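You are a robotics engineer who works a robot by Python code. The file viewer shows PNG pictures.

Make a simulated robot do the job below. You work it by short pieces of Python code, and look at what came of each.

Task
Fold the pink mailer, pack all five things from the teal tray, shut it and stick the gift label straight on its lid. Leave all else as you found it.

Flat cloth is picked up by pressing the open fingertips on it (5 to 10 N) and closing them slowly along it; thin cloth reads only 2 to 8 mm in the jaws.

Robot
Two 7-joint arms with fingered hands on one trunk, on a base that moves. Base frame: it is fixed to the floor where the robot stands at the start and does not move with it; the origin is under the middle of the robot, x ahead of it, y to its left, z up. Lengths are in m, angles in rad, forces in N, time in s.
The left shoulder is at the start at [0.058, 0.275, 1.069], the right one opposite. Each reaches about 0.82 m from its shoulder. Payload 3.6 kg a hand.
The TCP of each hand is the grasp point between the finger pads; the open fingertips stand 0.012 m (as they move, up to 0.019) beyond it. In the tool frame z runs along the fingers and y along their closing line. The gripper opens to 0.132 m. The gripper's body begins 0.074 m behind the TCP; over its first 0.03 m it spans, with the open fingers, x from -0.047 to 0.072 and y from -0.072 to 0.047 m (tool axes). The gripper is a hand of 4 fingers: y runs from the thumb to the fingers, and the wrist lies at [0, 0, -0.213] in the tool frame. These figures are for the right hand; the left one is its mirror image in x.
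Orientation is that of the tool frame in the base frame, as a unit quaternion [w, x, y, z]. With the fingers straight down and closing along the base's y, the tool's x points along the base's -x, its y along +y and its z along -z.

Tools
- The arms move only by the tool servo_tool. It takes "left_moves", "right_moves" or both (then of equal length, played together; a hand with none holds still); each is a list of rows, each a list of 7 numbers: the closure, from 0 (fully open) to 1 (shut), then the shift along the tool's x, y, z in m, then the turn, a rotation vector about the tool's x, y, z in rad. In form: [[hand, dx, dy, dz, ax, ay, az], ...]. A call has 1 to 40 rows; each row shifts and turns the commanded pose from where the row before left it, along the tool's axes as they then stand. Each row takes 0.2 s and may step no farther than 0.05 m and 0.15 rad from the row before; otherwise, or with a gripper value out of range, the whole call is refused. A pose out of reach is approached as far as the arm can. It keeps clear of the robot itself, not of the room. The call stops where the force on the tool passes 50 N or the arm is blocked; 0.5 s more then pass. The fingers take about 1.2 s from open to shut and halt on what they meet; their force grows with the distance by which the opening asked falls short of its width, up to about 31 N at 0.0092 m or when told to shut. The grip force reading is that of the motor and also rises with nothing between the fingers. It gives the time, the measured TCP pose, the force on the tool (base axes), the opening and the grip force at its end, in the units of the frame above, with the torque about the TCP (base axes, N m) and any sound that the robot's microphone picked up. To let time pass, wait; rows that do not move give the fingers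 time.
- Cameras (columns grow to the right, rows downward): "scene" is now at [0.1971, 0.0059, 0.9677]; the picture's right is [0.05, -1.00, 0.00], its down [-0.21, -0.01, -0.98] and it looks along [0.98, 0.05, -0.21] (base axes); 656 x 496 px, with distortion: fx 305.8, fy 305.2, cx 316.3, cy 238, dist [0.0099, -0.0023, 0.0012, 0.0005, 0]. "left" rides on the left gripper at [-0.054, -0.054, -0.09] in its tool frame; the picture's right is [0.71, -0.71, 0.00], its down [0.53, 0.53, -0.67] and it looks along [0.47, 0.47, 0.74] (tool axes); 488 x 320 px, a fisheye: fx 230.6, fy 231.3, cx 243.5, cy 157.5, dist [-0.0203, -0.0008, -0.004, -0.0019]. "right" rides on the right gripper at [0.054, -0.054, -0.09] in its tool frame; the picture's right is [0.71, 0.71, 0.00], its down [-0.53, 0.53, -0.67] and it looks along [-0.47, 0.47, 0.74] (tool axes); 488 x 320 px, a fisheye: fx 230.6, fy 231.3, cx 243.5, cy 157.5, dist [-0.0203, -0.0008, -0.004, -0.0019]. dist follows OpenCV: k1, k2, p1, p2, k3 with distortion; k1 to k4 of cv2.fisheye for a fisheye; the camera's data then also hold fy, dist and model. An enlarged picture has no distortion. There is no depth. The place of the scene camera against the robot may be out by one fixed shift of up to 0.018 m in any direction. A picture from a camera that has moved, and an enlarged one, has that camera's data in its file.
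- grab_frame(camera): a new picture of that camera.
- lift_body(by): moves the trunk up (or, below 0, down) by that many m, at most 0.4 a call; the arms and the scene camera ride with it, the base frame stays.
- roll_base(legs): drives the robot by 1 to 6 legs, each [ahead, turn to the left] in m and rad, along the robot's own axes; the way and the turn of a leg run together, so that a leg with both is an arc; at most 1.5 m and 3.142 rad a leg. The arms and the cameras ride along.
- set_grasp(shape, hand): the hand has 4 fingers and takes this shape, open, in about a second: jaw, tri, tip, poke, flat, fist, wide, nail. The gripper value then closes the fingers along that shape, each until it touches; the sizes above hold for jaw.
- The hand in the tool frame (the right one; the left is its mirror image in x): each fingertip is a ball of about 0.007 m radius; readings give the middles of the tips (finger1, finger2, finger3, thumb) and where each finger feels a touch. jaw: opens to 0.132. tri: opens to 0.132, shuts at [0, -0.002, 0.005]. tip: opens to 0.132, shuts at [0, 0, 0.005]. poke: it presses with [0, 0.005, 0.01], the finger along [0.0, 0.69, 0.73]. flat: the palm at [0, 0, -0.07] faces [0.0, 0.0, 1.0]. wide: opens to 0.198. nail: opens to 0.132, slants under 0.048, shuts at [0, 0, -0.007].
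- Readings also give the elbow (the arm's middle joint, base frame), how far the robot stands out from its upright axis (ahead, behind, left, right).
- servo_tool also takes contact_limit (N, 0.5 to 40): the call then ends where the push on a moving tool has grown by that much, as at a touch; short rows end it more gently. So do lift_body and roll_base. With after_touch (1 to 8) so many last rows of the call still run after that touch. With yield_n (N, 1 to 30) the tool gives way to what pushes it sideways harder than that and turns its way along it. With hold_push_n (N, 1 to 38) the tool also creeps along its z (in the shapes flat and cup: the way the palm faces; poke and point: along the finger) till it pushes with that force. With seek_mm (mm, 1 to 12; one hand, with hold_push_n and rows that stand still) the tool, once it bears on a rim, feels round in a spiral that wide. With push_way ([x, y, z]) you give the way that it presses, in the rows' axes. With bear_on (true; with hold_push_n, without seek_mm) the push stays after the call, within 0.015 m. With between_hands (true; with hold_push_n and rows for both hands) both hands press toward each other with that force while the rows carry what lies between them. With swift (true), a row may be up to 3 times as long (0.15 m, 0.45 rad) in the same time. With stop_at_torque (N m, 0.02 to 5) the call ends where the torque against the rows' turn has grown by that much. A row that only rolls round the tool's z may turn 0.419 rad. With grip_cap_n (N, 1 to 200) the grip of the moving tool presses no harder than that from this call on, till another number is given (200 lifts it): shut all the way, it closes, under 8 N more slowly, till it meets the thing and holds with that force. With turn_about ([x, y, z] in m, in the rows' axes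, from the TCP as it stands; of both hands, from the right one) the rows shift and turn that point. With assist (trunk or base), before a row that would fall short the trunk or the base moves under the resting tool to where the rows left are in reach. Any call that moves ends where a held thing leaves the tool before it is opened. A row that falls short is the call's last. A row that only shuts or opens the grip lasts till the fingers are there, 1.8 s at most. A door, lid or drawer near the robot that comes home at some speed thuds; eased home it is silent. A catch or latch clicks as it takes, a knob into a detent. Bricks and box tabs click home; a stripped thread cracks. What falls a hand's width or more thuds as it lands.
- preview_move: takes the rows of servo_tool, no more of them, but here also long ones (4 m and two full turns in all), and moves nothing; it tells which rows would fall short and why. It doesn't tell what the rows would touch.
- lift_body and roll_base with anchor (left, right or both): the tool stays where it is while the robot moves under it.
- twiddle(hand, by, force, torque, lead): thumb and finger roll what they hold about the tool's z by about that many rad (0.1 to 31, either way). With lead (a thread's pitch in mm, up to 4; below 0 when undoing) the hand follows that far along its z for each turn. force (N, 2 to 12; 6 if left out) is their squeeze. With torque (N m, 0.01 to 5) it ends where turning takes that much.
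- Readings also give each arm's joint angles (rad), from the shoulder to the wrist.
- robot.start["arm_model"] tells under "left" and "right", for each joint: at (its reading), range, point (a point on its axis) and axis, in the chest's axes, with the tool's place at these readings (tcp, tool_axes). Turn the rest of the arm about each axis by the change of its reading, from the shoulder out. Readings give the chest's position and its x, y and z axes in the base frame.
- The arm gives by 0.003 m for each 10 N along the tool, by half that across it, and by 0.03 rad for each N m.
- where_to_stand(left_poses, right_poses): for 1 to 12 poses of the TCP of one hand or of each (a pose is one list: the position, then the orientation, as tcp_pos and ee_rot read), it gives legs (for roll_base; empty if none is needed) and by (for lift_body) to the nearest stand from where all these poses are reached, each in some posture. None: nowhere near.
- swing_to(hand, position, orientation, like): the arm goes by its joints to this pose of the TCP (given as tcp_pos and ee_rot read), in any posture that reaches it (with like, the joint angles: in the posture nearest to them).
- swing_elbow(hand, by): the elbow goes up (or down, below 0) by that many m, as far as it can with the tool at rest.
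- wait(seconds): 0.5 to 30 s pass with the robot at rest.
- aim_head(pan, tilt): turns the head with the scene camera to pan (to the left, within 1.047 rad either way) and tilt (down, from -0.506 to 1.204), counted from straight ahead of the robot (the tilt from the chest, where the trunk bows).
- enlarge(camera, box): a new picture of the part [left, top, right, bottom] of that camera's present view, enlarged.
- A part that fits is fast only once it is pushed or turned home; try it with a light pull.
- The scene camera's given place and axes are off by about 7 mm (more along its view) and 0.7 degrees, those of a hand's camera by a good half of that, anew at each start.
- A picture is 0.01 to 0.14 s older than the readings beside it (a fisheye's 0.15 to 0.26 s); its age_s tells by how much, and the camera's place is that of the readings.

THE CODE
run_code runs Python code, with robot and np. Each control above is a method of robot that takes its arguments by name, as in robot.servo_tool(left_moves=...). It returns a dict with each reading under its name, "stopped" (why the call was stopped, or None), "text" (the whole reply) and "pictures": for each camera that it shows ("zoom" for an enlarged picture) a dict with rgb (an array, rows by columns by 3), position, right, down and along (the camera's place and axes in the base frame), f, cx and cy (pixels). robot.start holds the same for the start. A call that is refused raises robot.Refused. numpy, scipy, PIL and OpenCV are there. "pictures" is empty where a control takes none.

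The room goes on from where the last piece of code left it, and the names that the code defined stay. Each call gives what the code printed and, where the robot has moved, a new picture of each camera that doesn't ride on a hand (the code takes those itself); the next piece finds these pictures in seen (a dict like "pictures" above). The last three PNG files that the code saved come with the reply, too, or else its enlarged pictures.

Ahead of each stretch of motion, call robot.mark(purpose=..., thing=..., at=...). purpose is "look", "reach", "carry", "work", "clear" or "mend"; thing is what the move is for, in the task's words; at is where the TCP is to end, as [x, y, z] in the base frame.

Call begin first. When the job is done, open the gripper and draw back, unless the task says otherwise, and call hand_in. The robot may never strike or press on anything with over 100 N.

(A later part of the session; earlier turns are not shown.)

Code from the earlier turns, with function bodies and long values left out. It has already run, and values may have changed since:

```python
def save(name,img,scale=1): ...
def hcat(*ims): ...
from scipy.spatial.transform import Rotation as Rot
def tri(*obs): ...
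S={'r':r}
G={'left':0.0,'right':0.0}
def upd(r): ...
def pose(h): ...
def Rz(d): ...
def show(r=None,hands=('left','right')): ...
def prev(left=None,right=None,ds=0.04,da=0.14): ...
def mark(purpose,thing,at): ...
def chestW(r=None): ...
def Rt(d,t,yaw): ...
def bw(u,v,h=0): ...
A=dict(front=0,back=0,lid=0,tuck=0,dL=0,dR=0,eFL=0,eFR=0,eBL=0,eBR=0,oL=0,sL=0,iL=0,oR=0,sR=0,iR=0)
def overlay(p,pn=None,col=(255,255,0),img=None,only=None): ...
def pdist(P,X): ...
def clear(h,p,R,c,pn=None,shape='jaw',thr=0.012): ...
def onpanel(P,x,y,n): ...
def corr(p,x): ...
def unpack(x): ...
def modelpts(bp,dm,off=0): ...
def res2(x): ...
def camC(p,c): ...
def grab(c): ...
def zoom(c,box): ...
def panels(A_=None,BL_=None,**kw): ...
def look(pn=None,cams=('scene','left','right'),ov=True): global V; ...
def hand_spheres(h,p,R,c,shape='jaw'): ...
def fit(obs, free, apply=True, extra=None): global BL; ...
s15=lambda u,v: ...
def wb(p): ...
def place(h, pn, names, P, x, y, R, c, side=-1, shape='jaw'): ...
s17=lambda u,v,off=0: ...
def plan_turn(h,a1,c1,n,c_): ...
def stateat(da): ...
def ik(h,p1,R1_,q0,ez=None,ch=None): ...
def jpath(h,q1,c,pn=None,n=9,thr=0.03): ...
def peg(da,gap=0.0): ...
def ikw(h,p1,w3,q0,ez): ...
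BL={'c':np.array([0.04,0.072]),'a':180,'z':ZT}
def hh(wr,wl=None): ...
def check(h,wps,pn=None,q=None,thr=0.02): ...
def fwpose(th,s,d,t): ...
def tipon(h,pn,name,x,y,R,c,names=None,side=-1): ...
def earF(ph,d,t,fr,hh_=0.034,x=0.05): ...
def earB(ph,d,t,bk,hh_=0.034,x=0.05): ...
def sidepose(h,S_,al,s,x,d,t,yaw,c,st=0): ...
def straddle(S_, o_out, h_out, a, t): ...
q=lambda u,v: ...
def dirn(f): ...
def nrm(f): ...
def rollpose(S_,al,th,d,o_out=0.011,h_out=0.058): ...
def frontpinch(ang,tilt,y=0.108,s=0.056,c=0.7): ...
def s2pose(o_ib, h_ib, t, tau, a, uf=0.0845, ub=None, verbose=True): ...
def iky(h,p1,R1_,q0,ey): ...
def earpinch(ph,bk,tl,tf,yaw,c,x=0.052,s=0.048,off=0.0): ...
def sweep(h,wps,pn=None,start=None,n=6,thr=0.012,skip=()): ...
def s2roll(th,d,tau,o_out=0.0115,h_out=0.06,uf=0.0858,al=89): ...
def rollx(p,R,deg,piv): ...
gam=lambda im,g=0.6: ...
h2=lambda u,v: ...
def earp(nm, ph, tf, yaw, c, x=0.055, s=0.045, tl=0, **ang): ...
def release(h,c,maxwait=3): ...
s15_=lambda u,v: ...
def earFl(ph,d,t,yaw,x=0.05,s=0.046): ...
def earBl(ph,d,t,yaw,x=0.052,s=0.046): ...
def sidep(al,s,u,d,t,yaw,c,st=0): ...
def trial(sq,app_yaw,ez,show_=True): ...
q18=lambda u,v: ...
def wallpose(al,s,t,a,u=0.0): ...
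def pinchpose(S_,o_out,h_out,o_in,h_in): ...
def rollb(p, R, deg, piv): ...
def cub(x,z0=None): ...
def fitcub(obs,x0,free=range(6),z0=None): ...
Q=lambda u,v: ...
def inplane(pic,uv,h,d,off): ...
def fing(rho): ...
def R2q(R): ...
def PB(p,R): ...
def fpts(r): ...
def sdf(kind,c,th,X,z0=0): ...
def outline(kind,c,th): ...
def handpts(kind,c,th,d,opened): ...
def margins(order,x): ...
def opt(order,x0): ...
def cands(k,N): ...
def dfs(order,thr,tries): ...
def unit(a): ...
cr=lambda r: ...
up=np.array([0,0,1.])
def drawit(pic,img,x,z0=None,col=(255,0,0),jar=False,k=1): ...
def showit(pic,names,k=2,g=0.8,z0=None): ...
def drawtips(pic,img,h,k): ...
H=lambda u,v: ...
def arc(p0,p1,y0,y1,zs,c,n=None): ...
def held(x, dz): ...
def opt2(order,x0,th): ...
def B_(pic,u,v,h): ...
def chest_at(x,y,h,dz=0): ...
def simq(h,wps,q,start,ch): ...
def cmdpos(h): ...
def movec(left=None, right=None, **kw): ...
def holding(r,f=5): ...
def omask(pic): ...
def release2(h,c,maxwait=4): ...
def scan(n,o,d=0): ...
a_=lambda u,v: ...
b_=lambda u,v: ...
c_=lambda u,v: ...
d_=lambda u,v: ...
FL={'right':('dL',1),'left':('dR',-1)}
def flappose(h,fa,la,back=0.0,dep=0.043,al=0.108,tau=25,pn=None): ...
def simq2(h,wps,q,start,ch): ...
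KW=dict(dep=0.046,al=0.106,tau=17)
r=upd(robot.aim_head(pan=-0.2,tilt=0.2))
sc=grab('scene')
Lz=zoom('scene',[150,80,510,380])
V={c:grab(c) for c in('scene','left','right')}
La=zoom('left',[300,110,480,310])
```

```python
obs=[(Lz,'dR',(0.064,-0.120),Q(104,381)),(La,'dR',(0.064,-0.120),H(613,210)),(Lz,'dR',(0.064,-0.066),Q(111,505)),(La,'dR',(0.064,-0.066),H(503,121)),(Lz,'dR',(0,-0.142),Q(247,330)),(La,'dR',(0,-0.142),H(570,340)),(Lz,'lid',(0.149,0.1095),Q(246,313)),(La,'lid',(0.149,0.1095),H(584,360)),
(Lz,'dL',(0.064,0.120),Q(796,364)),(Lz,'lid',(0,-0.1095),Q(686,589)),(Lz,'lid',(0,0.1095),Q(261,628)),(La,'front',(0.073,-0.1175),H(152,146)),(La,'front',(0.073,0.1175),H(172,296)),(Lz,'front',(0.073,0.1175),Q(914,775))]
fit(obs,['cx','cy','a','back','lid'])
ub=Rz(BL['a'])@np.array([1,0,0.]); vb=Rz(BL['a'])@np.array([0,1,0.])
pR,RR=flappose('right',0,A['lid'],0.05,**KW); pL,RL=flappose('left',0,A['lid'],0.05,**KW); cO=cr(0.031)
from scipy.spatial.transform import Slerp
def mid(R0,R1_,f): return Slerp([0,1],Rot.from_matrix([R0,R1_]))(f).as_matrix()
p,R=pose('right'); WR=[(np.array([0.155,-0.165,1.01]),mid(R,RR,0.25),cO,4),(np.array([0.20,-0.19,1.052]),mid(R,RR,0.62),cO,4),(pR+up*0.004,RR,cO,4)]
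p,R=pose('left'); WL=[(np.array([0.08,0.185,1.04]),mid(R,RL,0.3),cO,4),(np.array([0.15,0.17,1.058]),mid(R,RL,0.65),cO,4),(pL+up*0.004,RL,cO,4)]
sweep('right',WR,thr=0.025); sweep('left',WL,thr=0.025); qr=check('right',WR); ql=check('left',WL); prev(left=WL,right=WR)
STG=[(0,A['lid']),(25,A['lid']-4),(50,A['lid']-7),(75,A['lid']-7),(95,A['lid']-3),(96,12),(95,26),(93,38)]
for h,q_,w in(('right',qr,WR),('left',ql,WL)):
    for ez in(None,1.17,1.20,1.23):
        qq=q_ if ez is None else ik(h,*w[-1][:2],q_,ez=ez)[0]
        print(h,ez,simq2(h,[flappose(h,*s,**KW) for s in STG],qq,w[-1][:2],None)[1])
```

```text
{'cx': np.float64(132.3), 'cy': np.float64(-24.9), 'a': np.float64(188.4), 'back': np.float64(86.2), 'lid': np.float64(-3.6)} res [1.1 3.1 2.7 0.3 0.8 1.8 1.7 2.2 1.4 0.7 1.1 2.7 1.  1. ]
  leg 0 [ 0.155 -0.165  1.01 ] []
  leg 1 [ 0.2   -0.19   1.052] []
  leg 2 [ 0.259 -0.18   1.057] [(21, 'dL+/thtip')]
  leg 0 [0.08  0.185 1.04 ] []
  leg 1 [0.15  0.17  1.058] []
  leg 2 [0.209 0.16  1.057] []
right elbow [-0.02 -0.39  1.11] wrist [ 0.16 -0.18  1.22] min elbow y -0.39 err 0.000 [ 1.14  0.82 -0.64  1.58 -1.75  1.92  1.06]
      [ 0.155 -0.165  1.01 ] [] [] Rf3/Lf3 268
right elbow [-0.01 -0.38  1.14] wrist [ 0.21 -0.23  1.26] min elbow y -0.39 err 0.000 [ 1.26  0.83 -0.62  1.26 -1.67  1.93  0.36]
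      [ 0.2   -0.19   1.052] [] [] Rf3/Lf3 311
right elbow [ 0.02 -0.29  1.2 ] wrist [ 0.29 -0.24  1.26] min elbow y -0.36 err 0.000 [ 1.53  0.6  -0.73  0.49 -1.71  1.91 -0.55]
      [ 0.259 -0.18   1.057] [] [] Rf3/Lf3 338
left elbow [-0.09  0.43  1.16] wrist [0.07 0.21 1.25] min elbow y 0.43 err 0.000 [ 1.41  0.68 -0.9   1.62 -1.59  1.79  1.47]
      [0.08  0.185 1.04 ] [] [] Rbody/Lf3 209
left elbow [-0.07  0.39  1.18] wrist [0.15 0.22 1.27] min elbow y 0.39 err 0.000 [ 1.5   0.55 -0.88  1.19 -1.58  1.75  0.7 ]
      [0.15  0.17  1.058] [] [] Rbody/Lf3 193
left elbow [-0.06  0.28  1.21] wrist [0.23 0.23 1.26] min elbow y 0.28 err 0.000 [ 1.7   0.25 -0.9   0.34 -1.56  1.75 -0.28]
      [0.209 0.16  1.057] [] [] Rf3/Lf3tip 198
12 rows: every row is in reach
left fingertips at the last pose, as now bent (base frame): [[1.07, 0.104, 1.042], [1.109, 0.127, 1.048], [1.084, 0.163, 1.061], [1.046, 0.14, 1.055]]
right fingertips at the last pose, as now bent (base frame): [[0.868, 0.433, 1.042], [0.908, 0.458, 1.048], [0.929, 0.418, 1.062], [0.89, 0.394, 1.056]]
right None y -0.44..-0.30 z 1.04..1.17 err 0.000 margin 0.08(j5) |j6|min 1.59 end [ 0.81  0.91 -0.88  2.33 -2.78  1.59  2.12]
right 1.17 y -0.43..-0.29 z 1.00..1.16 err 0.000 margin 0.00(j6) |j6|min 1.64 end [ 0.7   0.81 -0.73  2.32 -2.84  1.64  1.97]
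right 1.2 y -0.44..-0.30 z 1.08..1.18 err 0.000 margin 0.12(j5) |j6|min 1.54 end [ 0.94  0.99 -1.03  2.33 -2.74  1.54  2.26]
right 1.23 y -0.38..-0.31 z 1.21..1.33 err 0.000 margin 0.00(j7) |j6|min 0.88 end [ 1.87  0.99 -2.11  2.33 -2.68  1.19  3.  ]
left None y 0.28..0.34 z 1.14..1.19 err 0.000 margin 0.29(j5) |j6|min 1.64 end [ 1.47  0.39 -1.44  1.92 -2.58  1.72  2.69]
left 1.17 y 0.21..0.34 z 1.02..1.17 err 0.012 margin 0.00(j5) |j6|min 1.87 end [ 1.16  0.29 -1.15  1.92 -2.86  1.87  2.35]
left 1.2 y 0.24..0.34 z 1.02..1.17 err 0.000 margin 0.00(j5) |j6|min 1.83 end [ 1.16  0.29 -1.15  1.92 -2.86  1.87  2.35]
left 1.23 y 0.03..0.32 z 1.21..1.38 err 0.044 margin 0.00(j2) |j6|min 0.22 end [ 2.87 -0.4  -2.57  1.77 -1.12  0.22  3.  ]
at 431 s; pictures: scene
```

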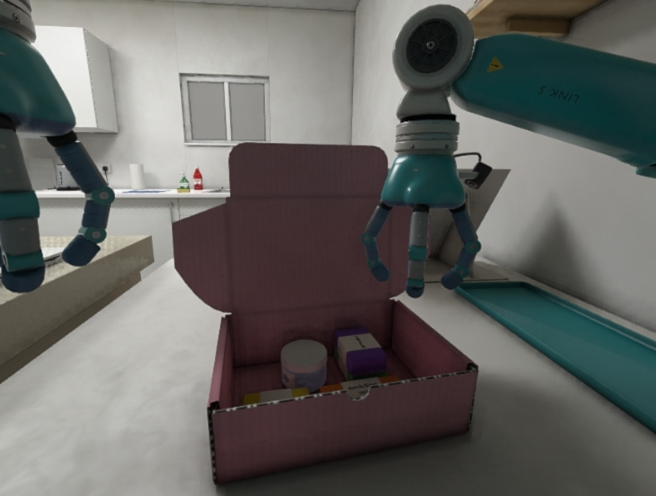

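```python
r=movec(left=WL,right=WR)
V={c:grab(c) for c in('scene','left','right')}
save('a.png',overlay(dict(V['left'],rgb=gam(V['left']['rgb'],0.65)),panels()),2.4); save('b.png',overlay(dict(V['right'],rgb=gam(V['right']['rgb'],0.65)),panels()),2.4)
Lz=zoom('scene',[130,80,510,380]); save('c.png',overlay(dict(Lz,rgb=gam(Lz['rgb'],0.7)),panels()),1.6)
```

```text
t 434.2 stopped: None
left p [0.2106 0.1631 1.0582] z [-0.08 -0.3  -0.95] y [-0.82  0.57 -0.11] F [-0.   0.8 -0.5] gap 0.0495 gf 0.1 elb [-0.06  0.26  1.22] q [ 1.75  0.22 -1.    0.22 -1.47  1.74 -0.34]
right p [ 0.2604 -0.1789  1.0576] z [-0.16  0.27 -0.95] y [-0.62 -0.78 -0.12] F [ 0.6 -0.1 -0.8] gap 0.0476 gf 0.0 elb [ 0.01 -0.29  1.21] q [ 1.57  0.63 -0.91  0.48 -1.54  1.87 -0.55]
  > left joints allow a turn about the tool's z of: [2.618, -3.316]
  > right joints allow a turn about the tool's z of: [3.491, -2.443]
  > stops so far: 1
at 434 s; pictures: scene, a.png, b.png, c.png
```

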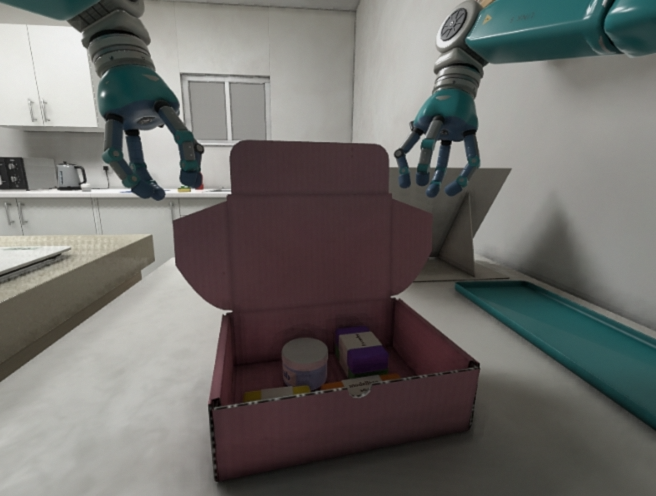

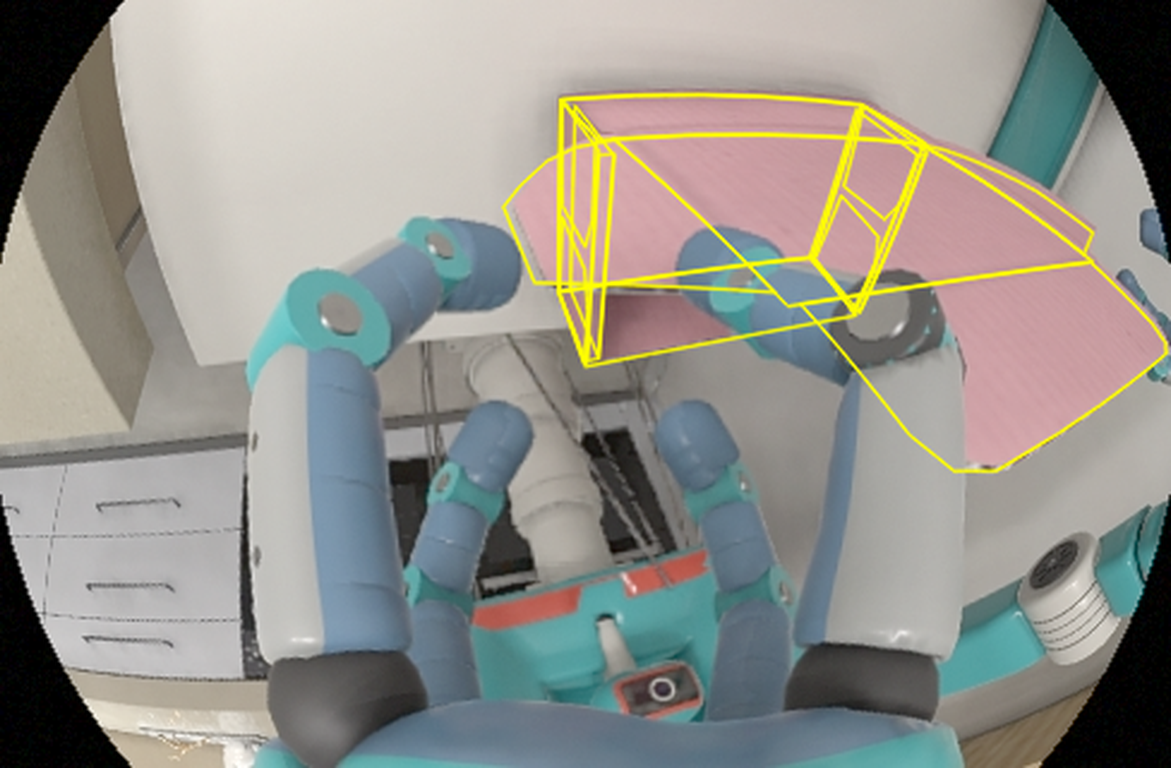

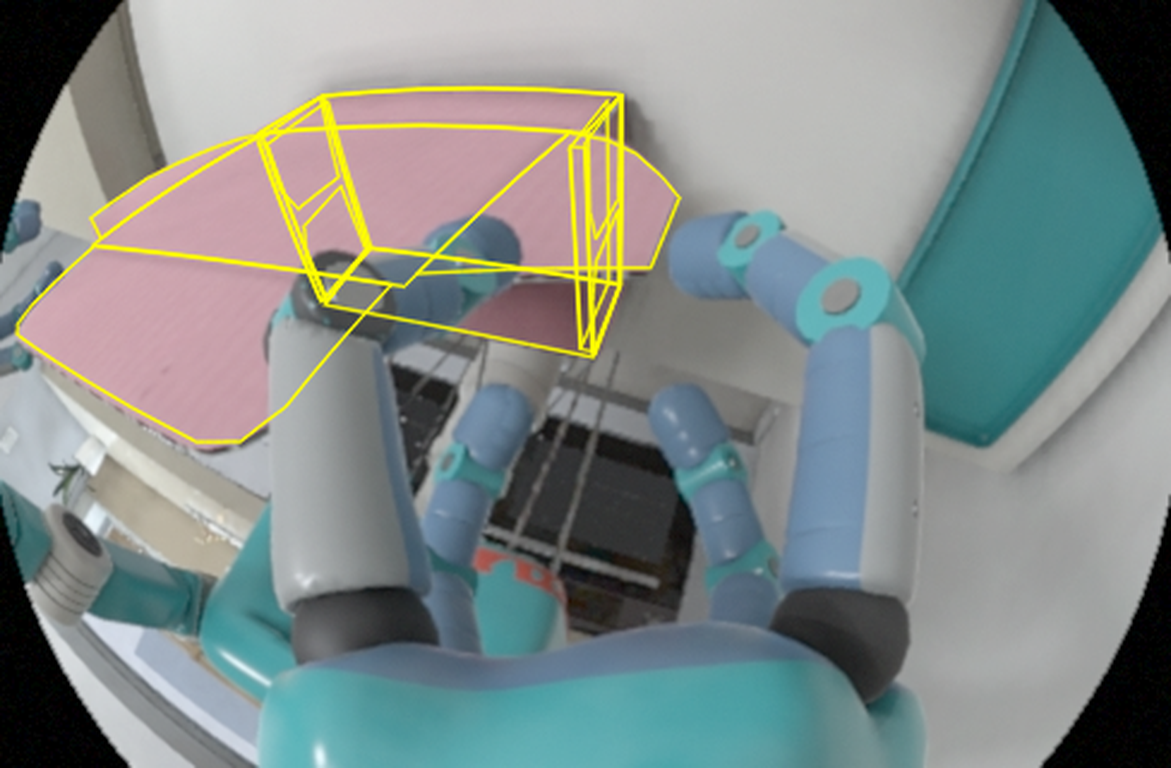

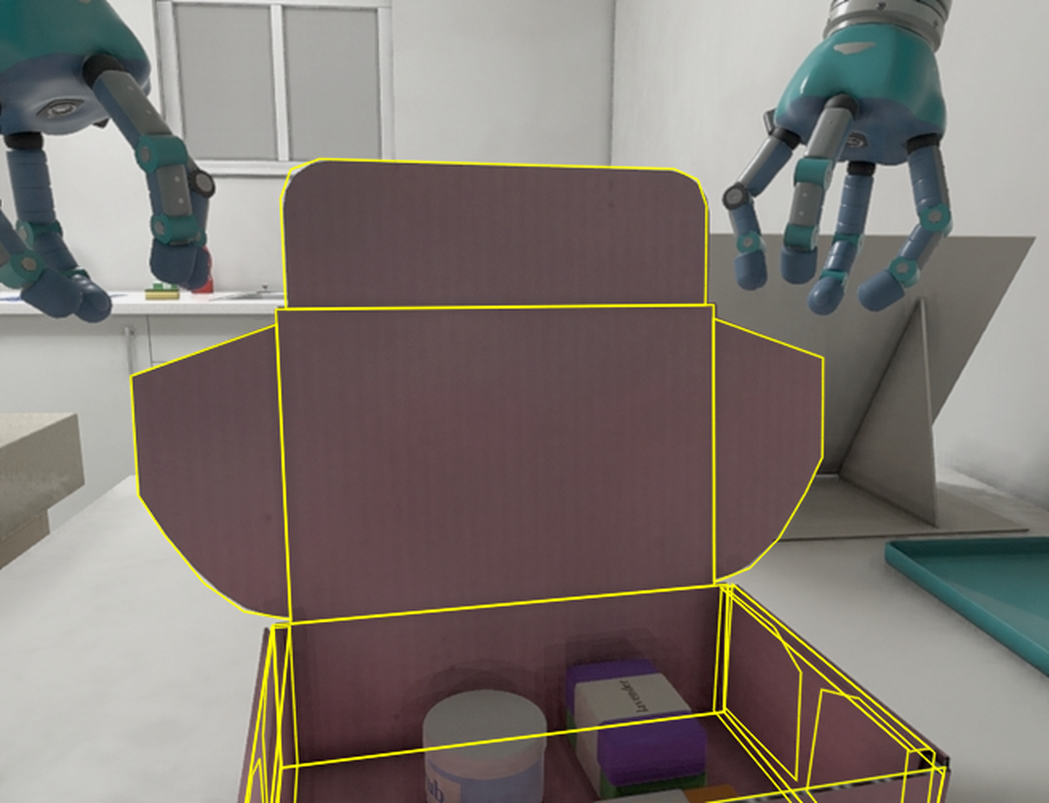

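```python
wr=flappose('right',0,A['lid'],**KW); wl=flappose('left',0,A['lid'],**KW)
r=movec(left=[(*wl,cr(0.024),3)],right=[(*wr,cr(0.024),3)])
if not r['stopped'] and not r.get('left_touch') and not r.get('right_touch'):
    r=upd(robot.servo_tool(left_moves=[[1.0,0,0,0,0,0,0]]*3,right_moves=[[1.0,0,0,0,0,0,0]]*3,grip_cap_n=13)); G.update(left=1.0,right=1.0); show(r,('left','right')); print(r['left_fingertips'],r['right_fingertips'])
look(panels())
```

```text
t 435.4 stopped: None
left p [0.2054 0.1442 1.0046] z [-0.08 -0.31 -0.95] y [-0.82  0.56 -0.12] F [0.4 0.1 0.3] gap 0.0326 gf 0.0 elb [-0.05  0.3   1.18] q [ 1.59  0.27 -0.97  0.51 -1.52  1.65 -0.18]
right p [ 0.252  -0.1672  1.0055] z [-0.16  0.27 -0.95] y [-0.63 -0.77 -0.11] F [ 0.3 -0.2  0.3] gap 0.0339 gf 0.0 elb [ 0.01 -0.31  1.17] q [ 1.43  0.67 -0.9   0.71 -1.53  1.78 -0.43]
  > left joints allow a turn about the tool's z of: [2.793, -3.142]
  > right joints allow a turn about the tool's z of: [3.316, -2.443]
  > stops so far: 1
t 437.6 stopped: None
left p [0.2058 0.1441 1.0044] z [-0.08 -0.31 -0.95] y [-0.82  0.56 -0.11] F [ 0.2 -1.3 -0.5] gap 0.0055 gf 8.6 elb [-0.05  0.3   1.18] q [ 1.59  0.27 -0.96  0.51 -1.52  1.65 -0.18]
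right p [ 0.2514 -0.1665  1.0059] z [-0.16  0.27 -0.95] y [-0.63 -0.77 -0.11] F [ 0.2  0.7 -0.4] gap 0.0046 gf 12.4 elb [ 0.01 -0.31  1.17] q [ 1.43  0.67 -0.9   0.71 -1.53  1.78 -0.43]
  > left_touch: [[-0.0051, 0.0022, 0.0046], [-0.0018, 0.004, 0.0045], [0.0048, -0.0016, 0.0046], [0.002, -0.0048, 0.004]]
  > right_touch: [[0.005, 0.0017, 0.0049], [0.0018, 0.0043, 0.0051], [-0.0048, -0.0021, 0.0054], [-0.0015, -0.0047, 0.0039]]
  > left joints allow a turn about the tool's z of: [2.793, -3.142]
  > right joints allow a turn about the tool's z of: [3.316, -2.443]
  > stops so far: 1
[[-0.009, -0.0002, 0.0049], [-0.0002, 0.0084, 0.0054], [0.0081, -0.0002, 0.0047], [-0.0005, -0.0081, 0.0038]] [[0.0083, -0.0005, 0.0053], [0.0006, 0.0084, 0.0048], [-0.0082, 0.0, 0.005], [0.0002, -0.0075, 0.0044]]
at 438 s; pictures: scene, a.png, b.png
```

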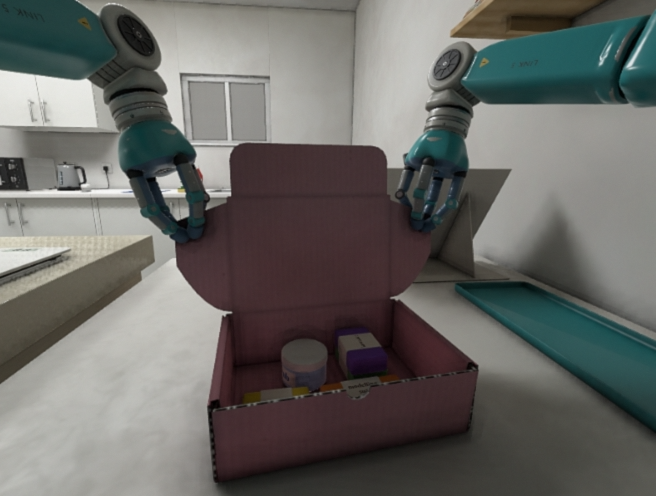

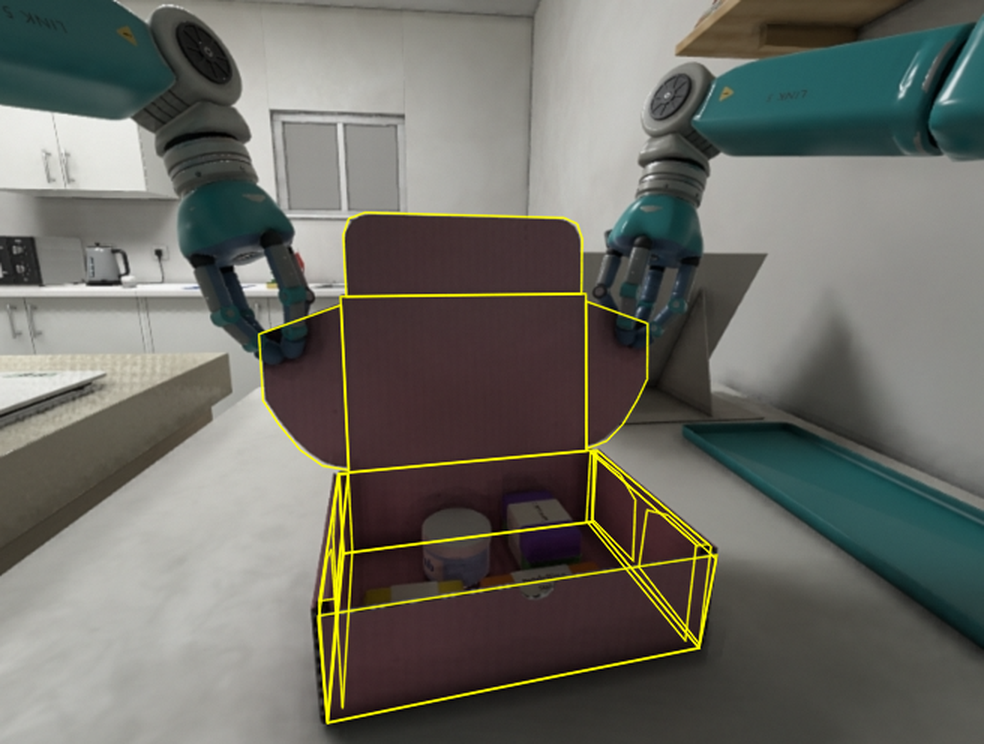

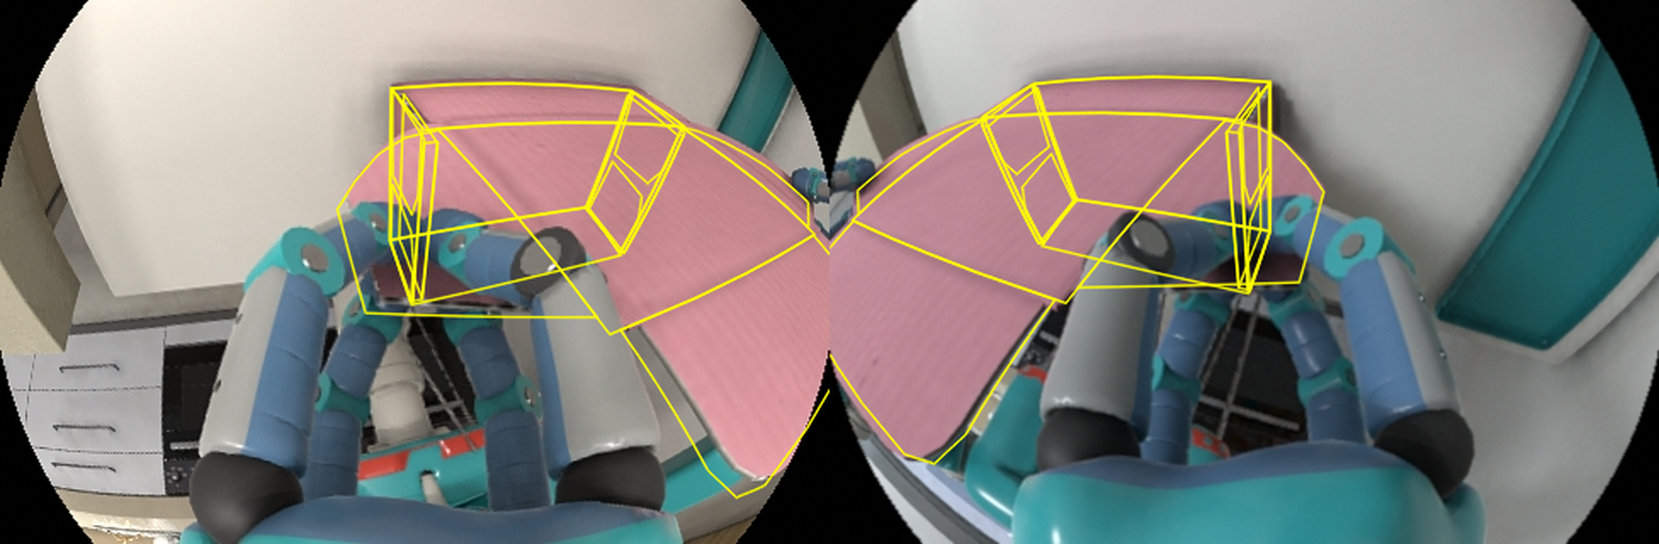

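```python
l0=A['lid']
ST1=[(fa,l0-6*min(1,fa/40) if fa<80 else l0-6+3*(fa-80)/16) for fa in np.linspace(0,96,15)[1:]]
mark('work','pink mailer dust flaps',flappose('right',*ST1[-1],**KW)[0])
r=movec(left=[(*flappose('left',*s,**KW),1.0) for s in ST1],right=[(*flappose('right',*s,**KW),1.0) for s in ST1],da=0.149)
print(r['left_torque'],r['right_torque'])
A.update(dL=96,dR=96,lid=ST1[-1][1]); look(panels())
```

```text
t 441.7 stopped: None
left p [0.1701 0.0894 1.0123] z [ 0.11  0.05 -0.99] y [-0.51 -0.86 -0.1 ] F [ 0.2  1.4 -1.4] gap 0.005 gf 13.2 elb [-0.05  0.29  1.19] q [ 1.66  0.27 -1.14  0.98 -1.72  1.67  1.93]
right p [ 0.2028 -0.1229  1.0128] z [ 0.12 -0.01 -0.99] y [-0.73  0.67 -0.09] F [ 0.  -1.2 -1.7] gap 0.0045 gf 13.0 elb [ 0.01 -0.34  1.16] q [ 1.41  0.78 -0.98  1.41 -1.74  1.74  1.74]
  > left_touch: [[-0.0053, 0.0026, 0.0051], [-0.002, 0.0041, 0.0057], [0.0048, -0.0021, 0.0056], [0.0022, -0.0044, 0.0038]]
  > right_touch: [[0.005, 0.0021, 0.004], [0.002, 0.0047, 0.005], [-0.0049, -0.0025, 0.0058], [-0.0025, -0.0047, 0.004]]
  > left joints allow a turn about the tool's z of: [4.887, -1.047]
  > right joints allow a turn about the tool's z of: [1.222, -4.712]
  > stops so far: 1
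[-0.01, 0.02, -0.03] [-0.01, -0.02, 0.04]
at 442 s; pictures: scene, a.png, b.png
```

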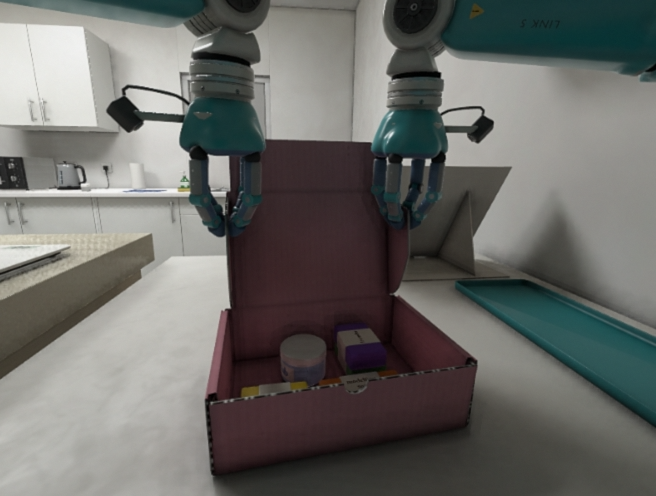

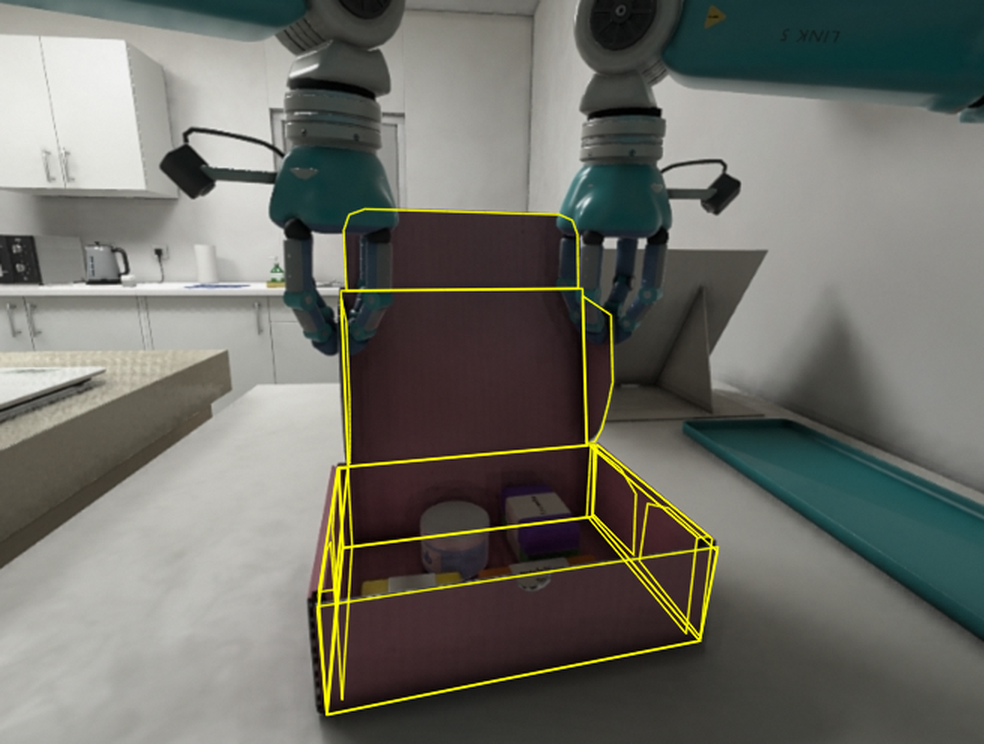

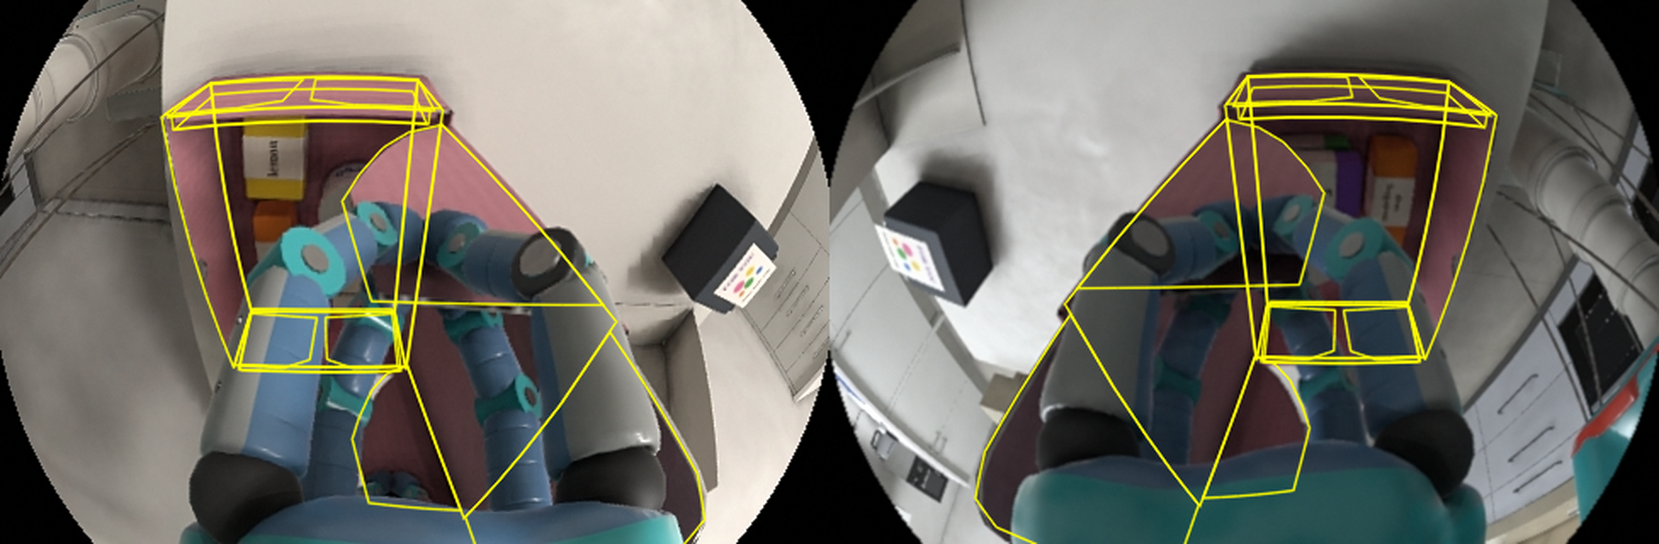

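```python
def lower_wps(h,l1,n=7):
    out=[]
    for la in np.linspace(A['lid'],l1,n+1)[1:]:
        fa=np.interp(la,[-10,22,40],[96,96,93]); p,R=flappose(h,fa,la,**KW); out.append((p-up*0.001,R,1.0))
    return out
for l1 in(38,43):
    for h in FL: print(l1,h,simq2(h,lower_wps(h,l1),np.array(S['r'][h+'_joint angles']),pose(h),None)[1])
pr_=prev(left=lower_wps('left',40),right=lower_wps('right',40))
if 'every row is in reach' in pr_['text']:
    mark('work','pink mailer lid',lower_wps('right',40)[-1][0])
    r=movec(left=lower_wps('left',40),right=lower_wps('right',40)); print(r['left_torque'],r['right_torque'])
    A.update(dL=93,dR=93,lid=40); look(panels())
```

```text
38 right y -0.44..-0.37 z 1.10..1.16 err 0.000 margin 0.15(j5) |j6|min 1.51 end [ 1.05  1.04 -1.15  2.35 -2.71  1.51  2.35]
38 left y 0.31..0.34 z 1.16..1.19 err 0.000 margin 0.23(j7) |j6|min 1.58 end [ 1.57  0.39 -1.51  1.93 -2.5   1.67  2.77]
43 right y -0.44..-0.37 z 1.11..1.16 err 0.000 margin 0.00(j5) |j6|min 1.48 end [ 1.17  1.07 -1.4   2.38 -2.86  1.48  2.54]
43 left y 0.31..0.34 z 1.15..1.19 err 0.000 margin 0.16(j7) |j6|min 1.58 end [ 1.56  0.36 -1.58  1.95 -2.61  1.71  2.84]
7 rows: every row is in reach
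left fingertips at the last pose, as now bent (base frame): [[1.153, 0.249, 0.949], [1.146, 0.257, 0.95], [1.141, 0.254, 0.959], [1.148, 0.246, 0.958]]
right fingertips at the last pose, as now bent (base frame): [[1.036, 0.442, 0.949], [1.041, 0.433, 0.95], [1.036, 0.429, 0.958], [1.031, 0.44, 0.959]]
t 443.6 stopped: None
left p [0.0916 0.078  0.9563] z [ 0.79  0.13 -0.6 ] y [-0.28 -0.79 -0.54] F [-2.4 -0.1  2.1] gap 0.0054 gf 12.5 elb [-0.05  0.33  1.16] q [ 1.56  0.38 -1.54  1.94 -2.54  1.69  2.8 ]
right p [ 0.1227 -0.1368  0.9587] z [ 0.8  0.1 -0.6] y [-0.49  0.68 -0.55] F [-0.3 -1.4  3. ] gap 0.0041 gf 13.2 elb [-0.06 -0.45  1.09] q [ 1.    1.03 -1.14  2.37 -2.79  1.53  2.35]
  > left_touch: [[-0.0049, 0.0023, 0.0046], [-0.0016, 0.0035, 0.0055], [0.0048, -0.0021, 0.006], [0.002, -0.005, 0.0041]]
  > right_touch: [[0.0052, 0.002, 0.0059], [0.0023, 0.004, 0.0055], [-0.0059, -0.0022, 0.005], [-0.0025, -0.0049, 0.0046]]
  > left joints allow a turn about the tool's z of: [2.618, -0.524]
  > right joints allow a turn about the tool's z of: [0.873, -6.283]
  > stops so far: 1
[0.04, -0.02, -0.03] [0.08, -0.01, -0.01]
at 444 s; pictures: scene, a.png, b.png
```

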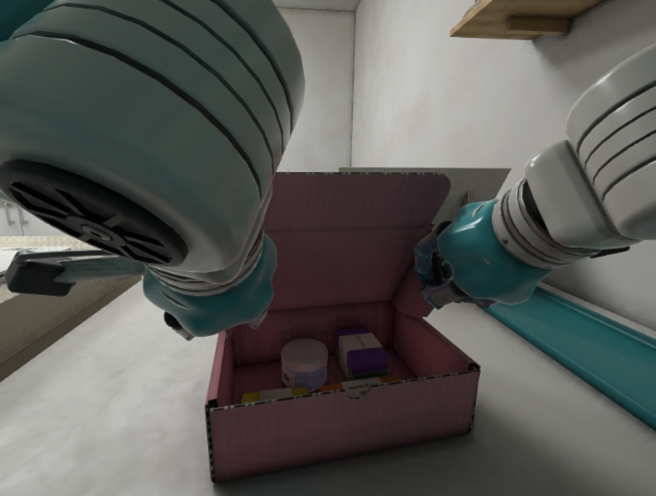

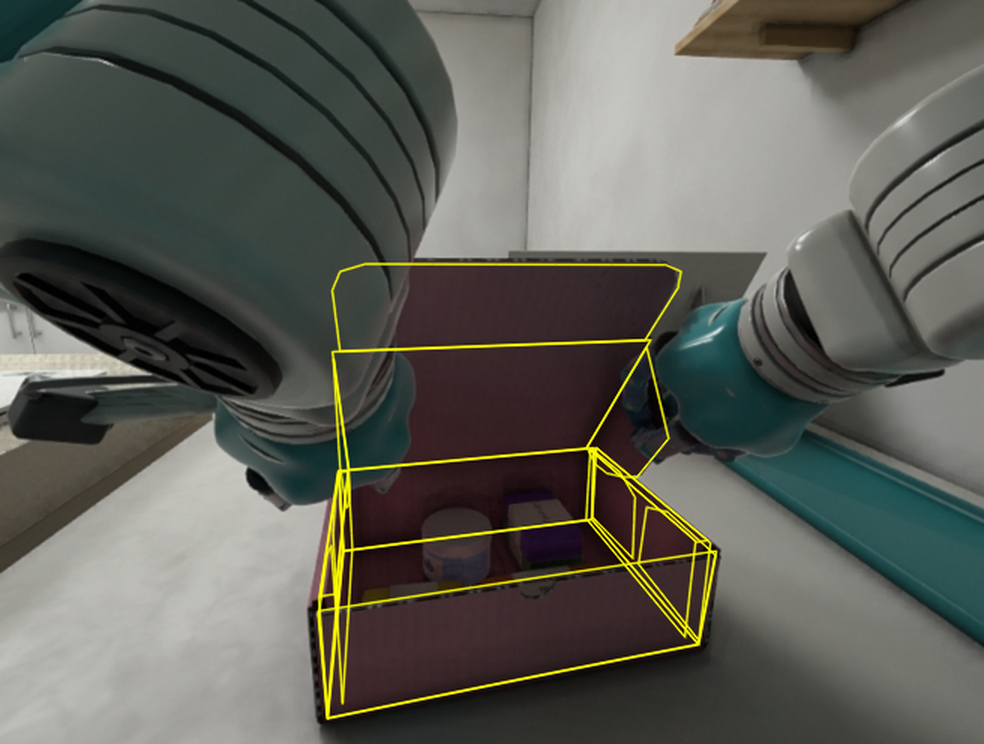

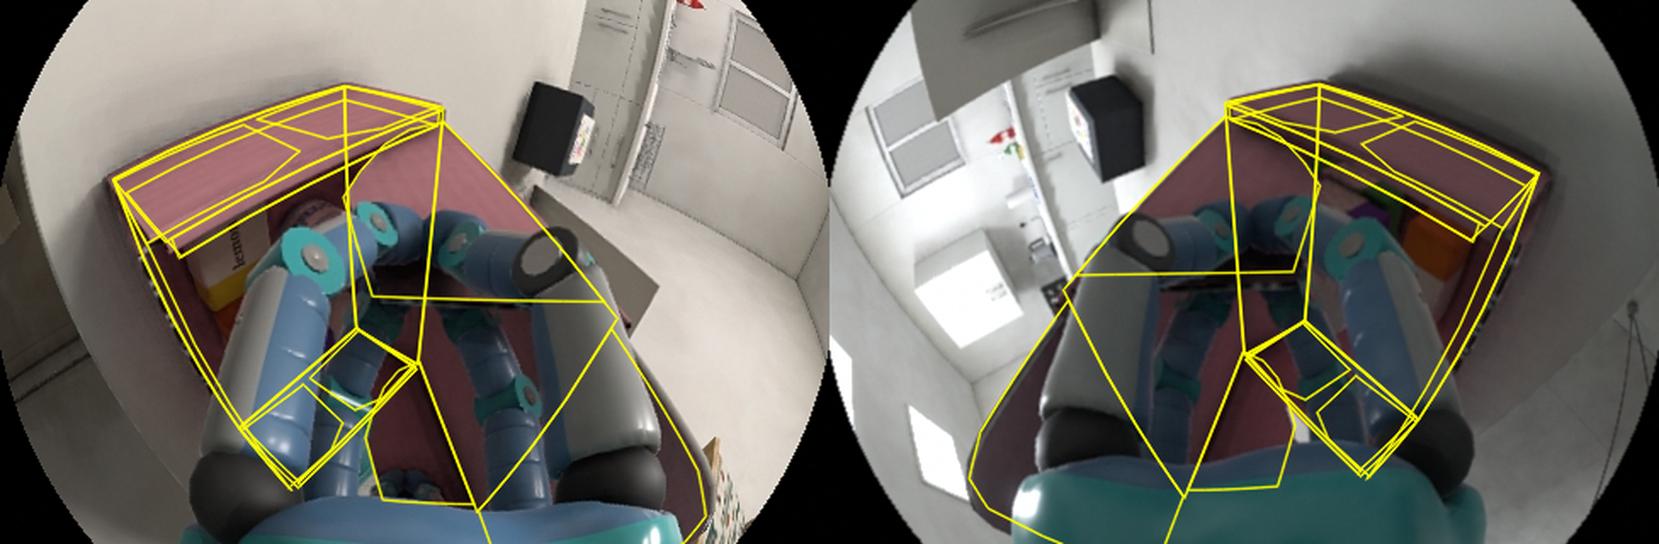

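```python
za=zoom('left',[170,40,290,140]); zb=zoom('right',[205,40,325,140]); zc=zoom('scene',[370,280,450,340])
save('a.png',hcat(gam(za['rgb'],0.7),gam(zb['rgb'],0.6)),1.5); save('b.png',gam(zc['rgb'],0.6),1.3)
```

```text
at 444 s; pictures: a.png, b.png
```

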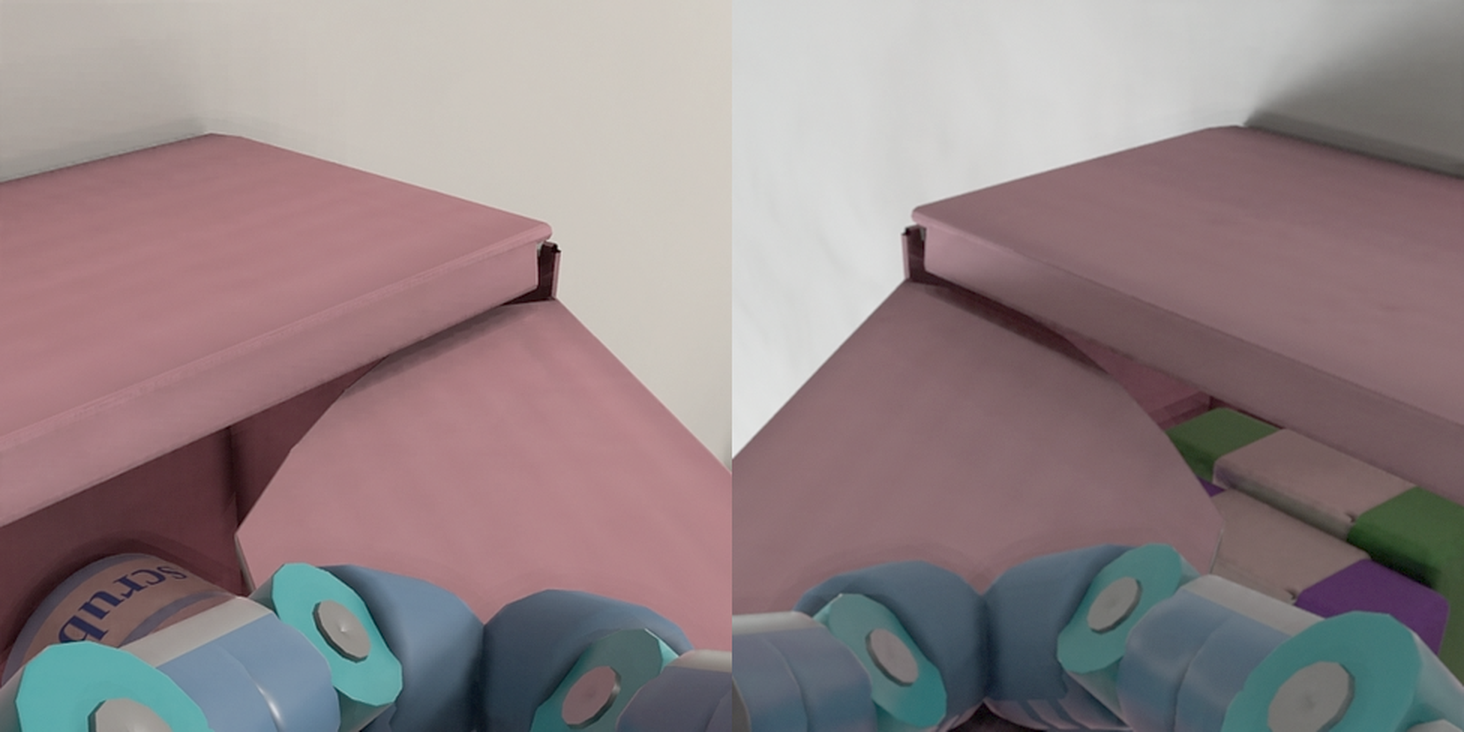

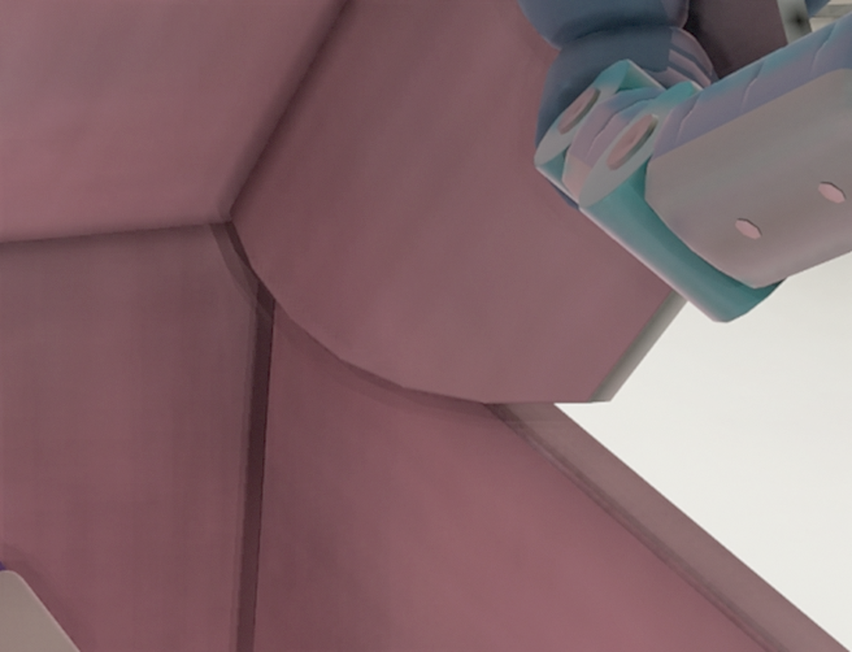

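```python
yb=BL['a']-180+45; dirb=BL['a']-180
print(Rt(dirb,30,yb)[:,2])
def Rp(t,yaw=None): return Rt(dirb,t,yb if yaw is None else yaw)
if Rp(30)[0,2]<0:
    def Rp(t,yaw=None): return Rt(dirb+180,t,yb if yaw is None else yaw)
cP=0.87
def tuckpose(la,ta,t,x=0.047,v=0.04,gap=0.0):
    P=panels(lid=la,tuck=ta)['tuck']; M=P[0][:3,:3]; R=Rp(t); n=-M[:,2]; y=v*np.sign(M[:,1]@vb)
    X,rad,N=hand_spheres('right',np.zeros(3),R,cP); T=X[[i for i,k in enumerate(N) if k.endswith('tip')]]
    c=T.mean(0); return onpanel(P,x,y,-0.003)+n*(0.007+gap-((T-c)@n).min())-c,R,cP
p,R=pose('right'); cO=cr(0.026)
W1=[(p-R[:,2]*0.036,R,cO),(bw(0.075,0.17,0.205),Rp(35),0.76),(bw(0.045,0.16,0.272),Rp(15),0.82),(bw(0.018,0.085,0.278),Rp(6),cP),tuckpose(40,2,3,gap=0.012)]
sweep('right',W1,start=(p,R,cO),thr=0.02)
W2=[tuckpose(40,ta,t) for ta,t in((2,3),(15,3),(30,4),(45,7),(56,10))]
q_=check('right',W1)
for ta,w in zip((2,15,30,45,56),W2):
    pn=panels(lid=40,tuck=ta); print(ta,wb(w[0]).round(3),clear('right',*w,pn,thr=0.004),hh(w,(*pose('left'),0.92)),clear('left',*pose('left'),0.92,{'tuck':pn['tuck']},thr=0.03))
def tip_uh(la,ta): return wb(onpanel(panels(lid=la,tuck=ta)['tuck'],0.068,0,-0.003))[[0,2]]
from scipy.optimize import brentq
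ST3=[(la,brentq(lambda ta:tip_uh(la,ta)[0]-ut,20,130),t) for la,ut,t in((45,0.073,16),(51,0.071,24),(57,0.070,32),(63,0.069,40),(68,0.069,46),(72,0.071,50))]
W3=[tuckpose(la,ta,t,x=0.045) for la,ta,t in ST3]
for (la,ta,t),w in zip(ST3,W3): print(la,round(ta),tip_uh(la,ta).round(3),wb(w[0]).round(3),clear('right',*w,panels(lid=la,tuck=ta),thr=0.012))
print(tip_uh(40,56), simq2('right',W2+W3,q_,W1[-1][:2],None)[1])
```

```text
[ 0.4947  0.0727 -0.866 ]
  leg 0 [ 0.094 -0.14   0.98 ] [(19, 'lid+/f3'), (17, 'tuck+/f3'), (9, 'dL+/f3tip')]
  leg 1 [ 0.083 -0.204  1.028] [(18, 'dL+/f3tip'), (14, 'tuck+/f3')]
  leg 2 [ 0.111 -0.19   1.095] []
  leg 3 [ 0.127 -0.112  1.101] [(18, 'tuck-/f2tip')]
  leg 4 [ 0.126 -0.066  1.077] [(12, 'tuck-/f2tip')]
right elbow [-0.06 -0.45  1.1 ] wrist [-0.08 -0.16  1.11] min elbow y -0.45 err 0.000 [ 1.02  1.06 -1.11  2.49 -2.74  1.63  2.38]
      [ 0.094 -0.14   0.98 ] ['dL+/f3tip 17'] [] Rbody/Lbody 121
right elbow [-0.1  -0.5   1.18] wrist [-0.04 -0.22  1.2 ] min elbow y -0.50 err 0.000 [ 1.13  1.38 -0.88  2.43 -2.02  1.46  2.1 ]
      [ 0.083 -0.204  1.028] [] ['wall/arm 47'] Rf2/Lbody 189
right elbow [-0.05 -0.45  1.21] wrist [ 0.06 -0.2   1.3 ] min elbow y -0.49 err 0.000 [ 1.41  1.2  -0.88  1.97 -1.55  1.72  1.85]
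      [ 0.111 -0.19   1.095] [] [] Rf2/Lbody 201
right elbow [-0.01 -0.37  1.22] wrist [ 0.1  -0.11  1.31] min elbow y -0.41 err 0.000 [ 1.55  0.9  -0.97  1.66 -1.5   1.84  1.87]
      [ 0.127 -0.112  1.101] [] [] Rf2/Lbody 151
right elbow [ 0.01 -0.32  1.21] wrist [ 0.12 -0.07  1.29] min elbow y -0.35 err 0.000 [ 1.56  0.76 -1.01  1.57 -1.52  1.82  1.91]
      [ 0.126 -0.066  1.077] ['tuck-/f2tip 12'] [] Rf2/Lbody 108
2 [0.022 0.04  0.247] ['tuck-/f2tip 0'] Rf2/Lbody 100 ['tuck+/f3 24']
15 [0.033 0.04  0.241] ['tuck-/f2tip 1'] Rf2/Lbody 93 ['tuck+/body 19']
30 [0.044 0.04  0.231] ['tuck-/f1tip 1'] Rf2/Lbody 85 ['tuck+/body 5']
45 [0.052 0.04  0.218] ['tuck-/f1tip 1'] Rf2/Lbody 77 ['tuck+/f3 -5']
56 [0.055 0.04  0.208] ['tuck-/f1tip 0'] Rf2/Lbody 72 ['tuck+/f3 -8']
45 86 [0.073 0.146] [0.063 0.04  0.173] ['tuck-/thtip 1']
51 97 [0.071 0.121] [0.07  0.04  0.151] ['tuck-/f3tip 1']
57 102 [0.07  0.102] [0.075 0.04  0.132] ['tuck-/f3tip 1']
63 105 [0.069 0.085] [0.078 0.04  0.114] ['tuck-/thtip 0']
68 105 [0.069 0.071] [0.081 0.04  0.1  ] ['front-/f1tip 8', 'tuck-/thtip 0']
72 103 [0.071 0.061] [0.084 0.04  0.089] ['front-/f1tip -2', 'tuck-/f3tip 0']
[0.0753 0.1934] y -0.38..-0.33 z 1.09..1.21 err 0.000 margin 0.03(j5) |j6|min 1.61 end [ 1.18  0.8  -1.48  2.4  -2.84  1.71  2.61]
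at 444 s; pictures: none, as the robot has not moved
```

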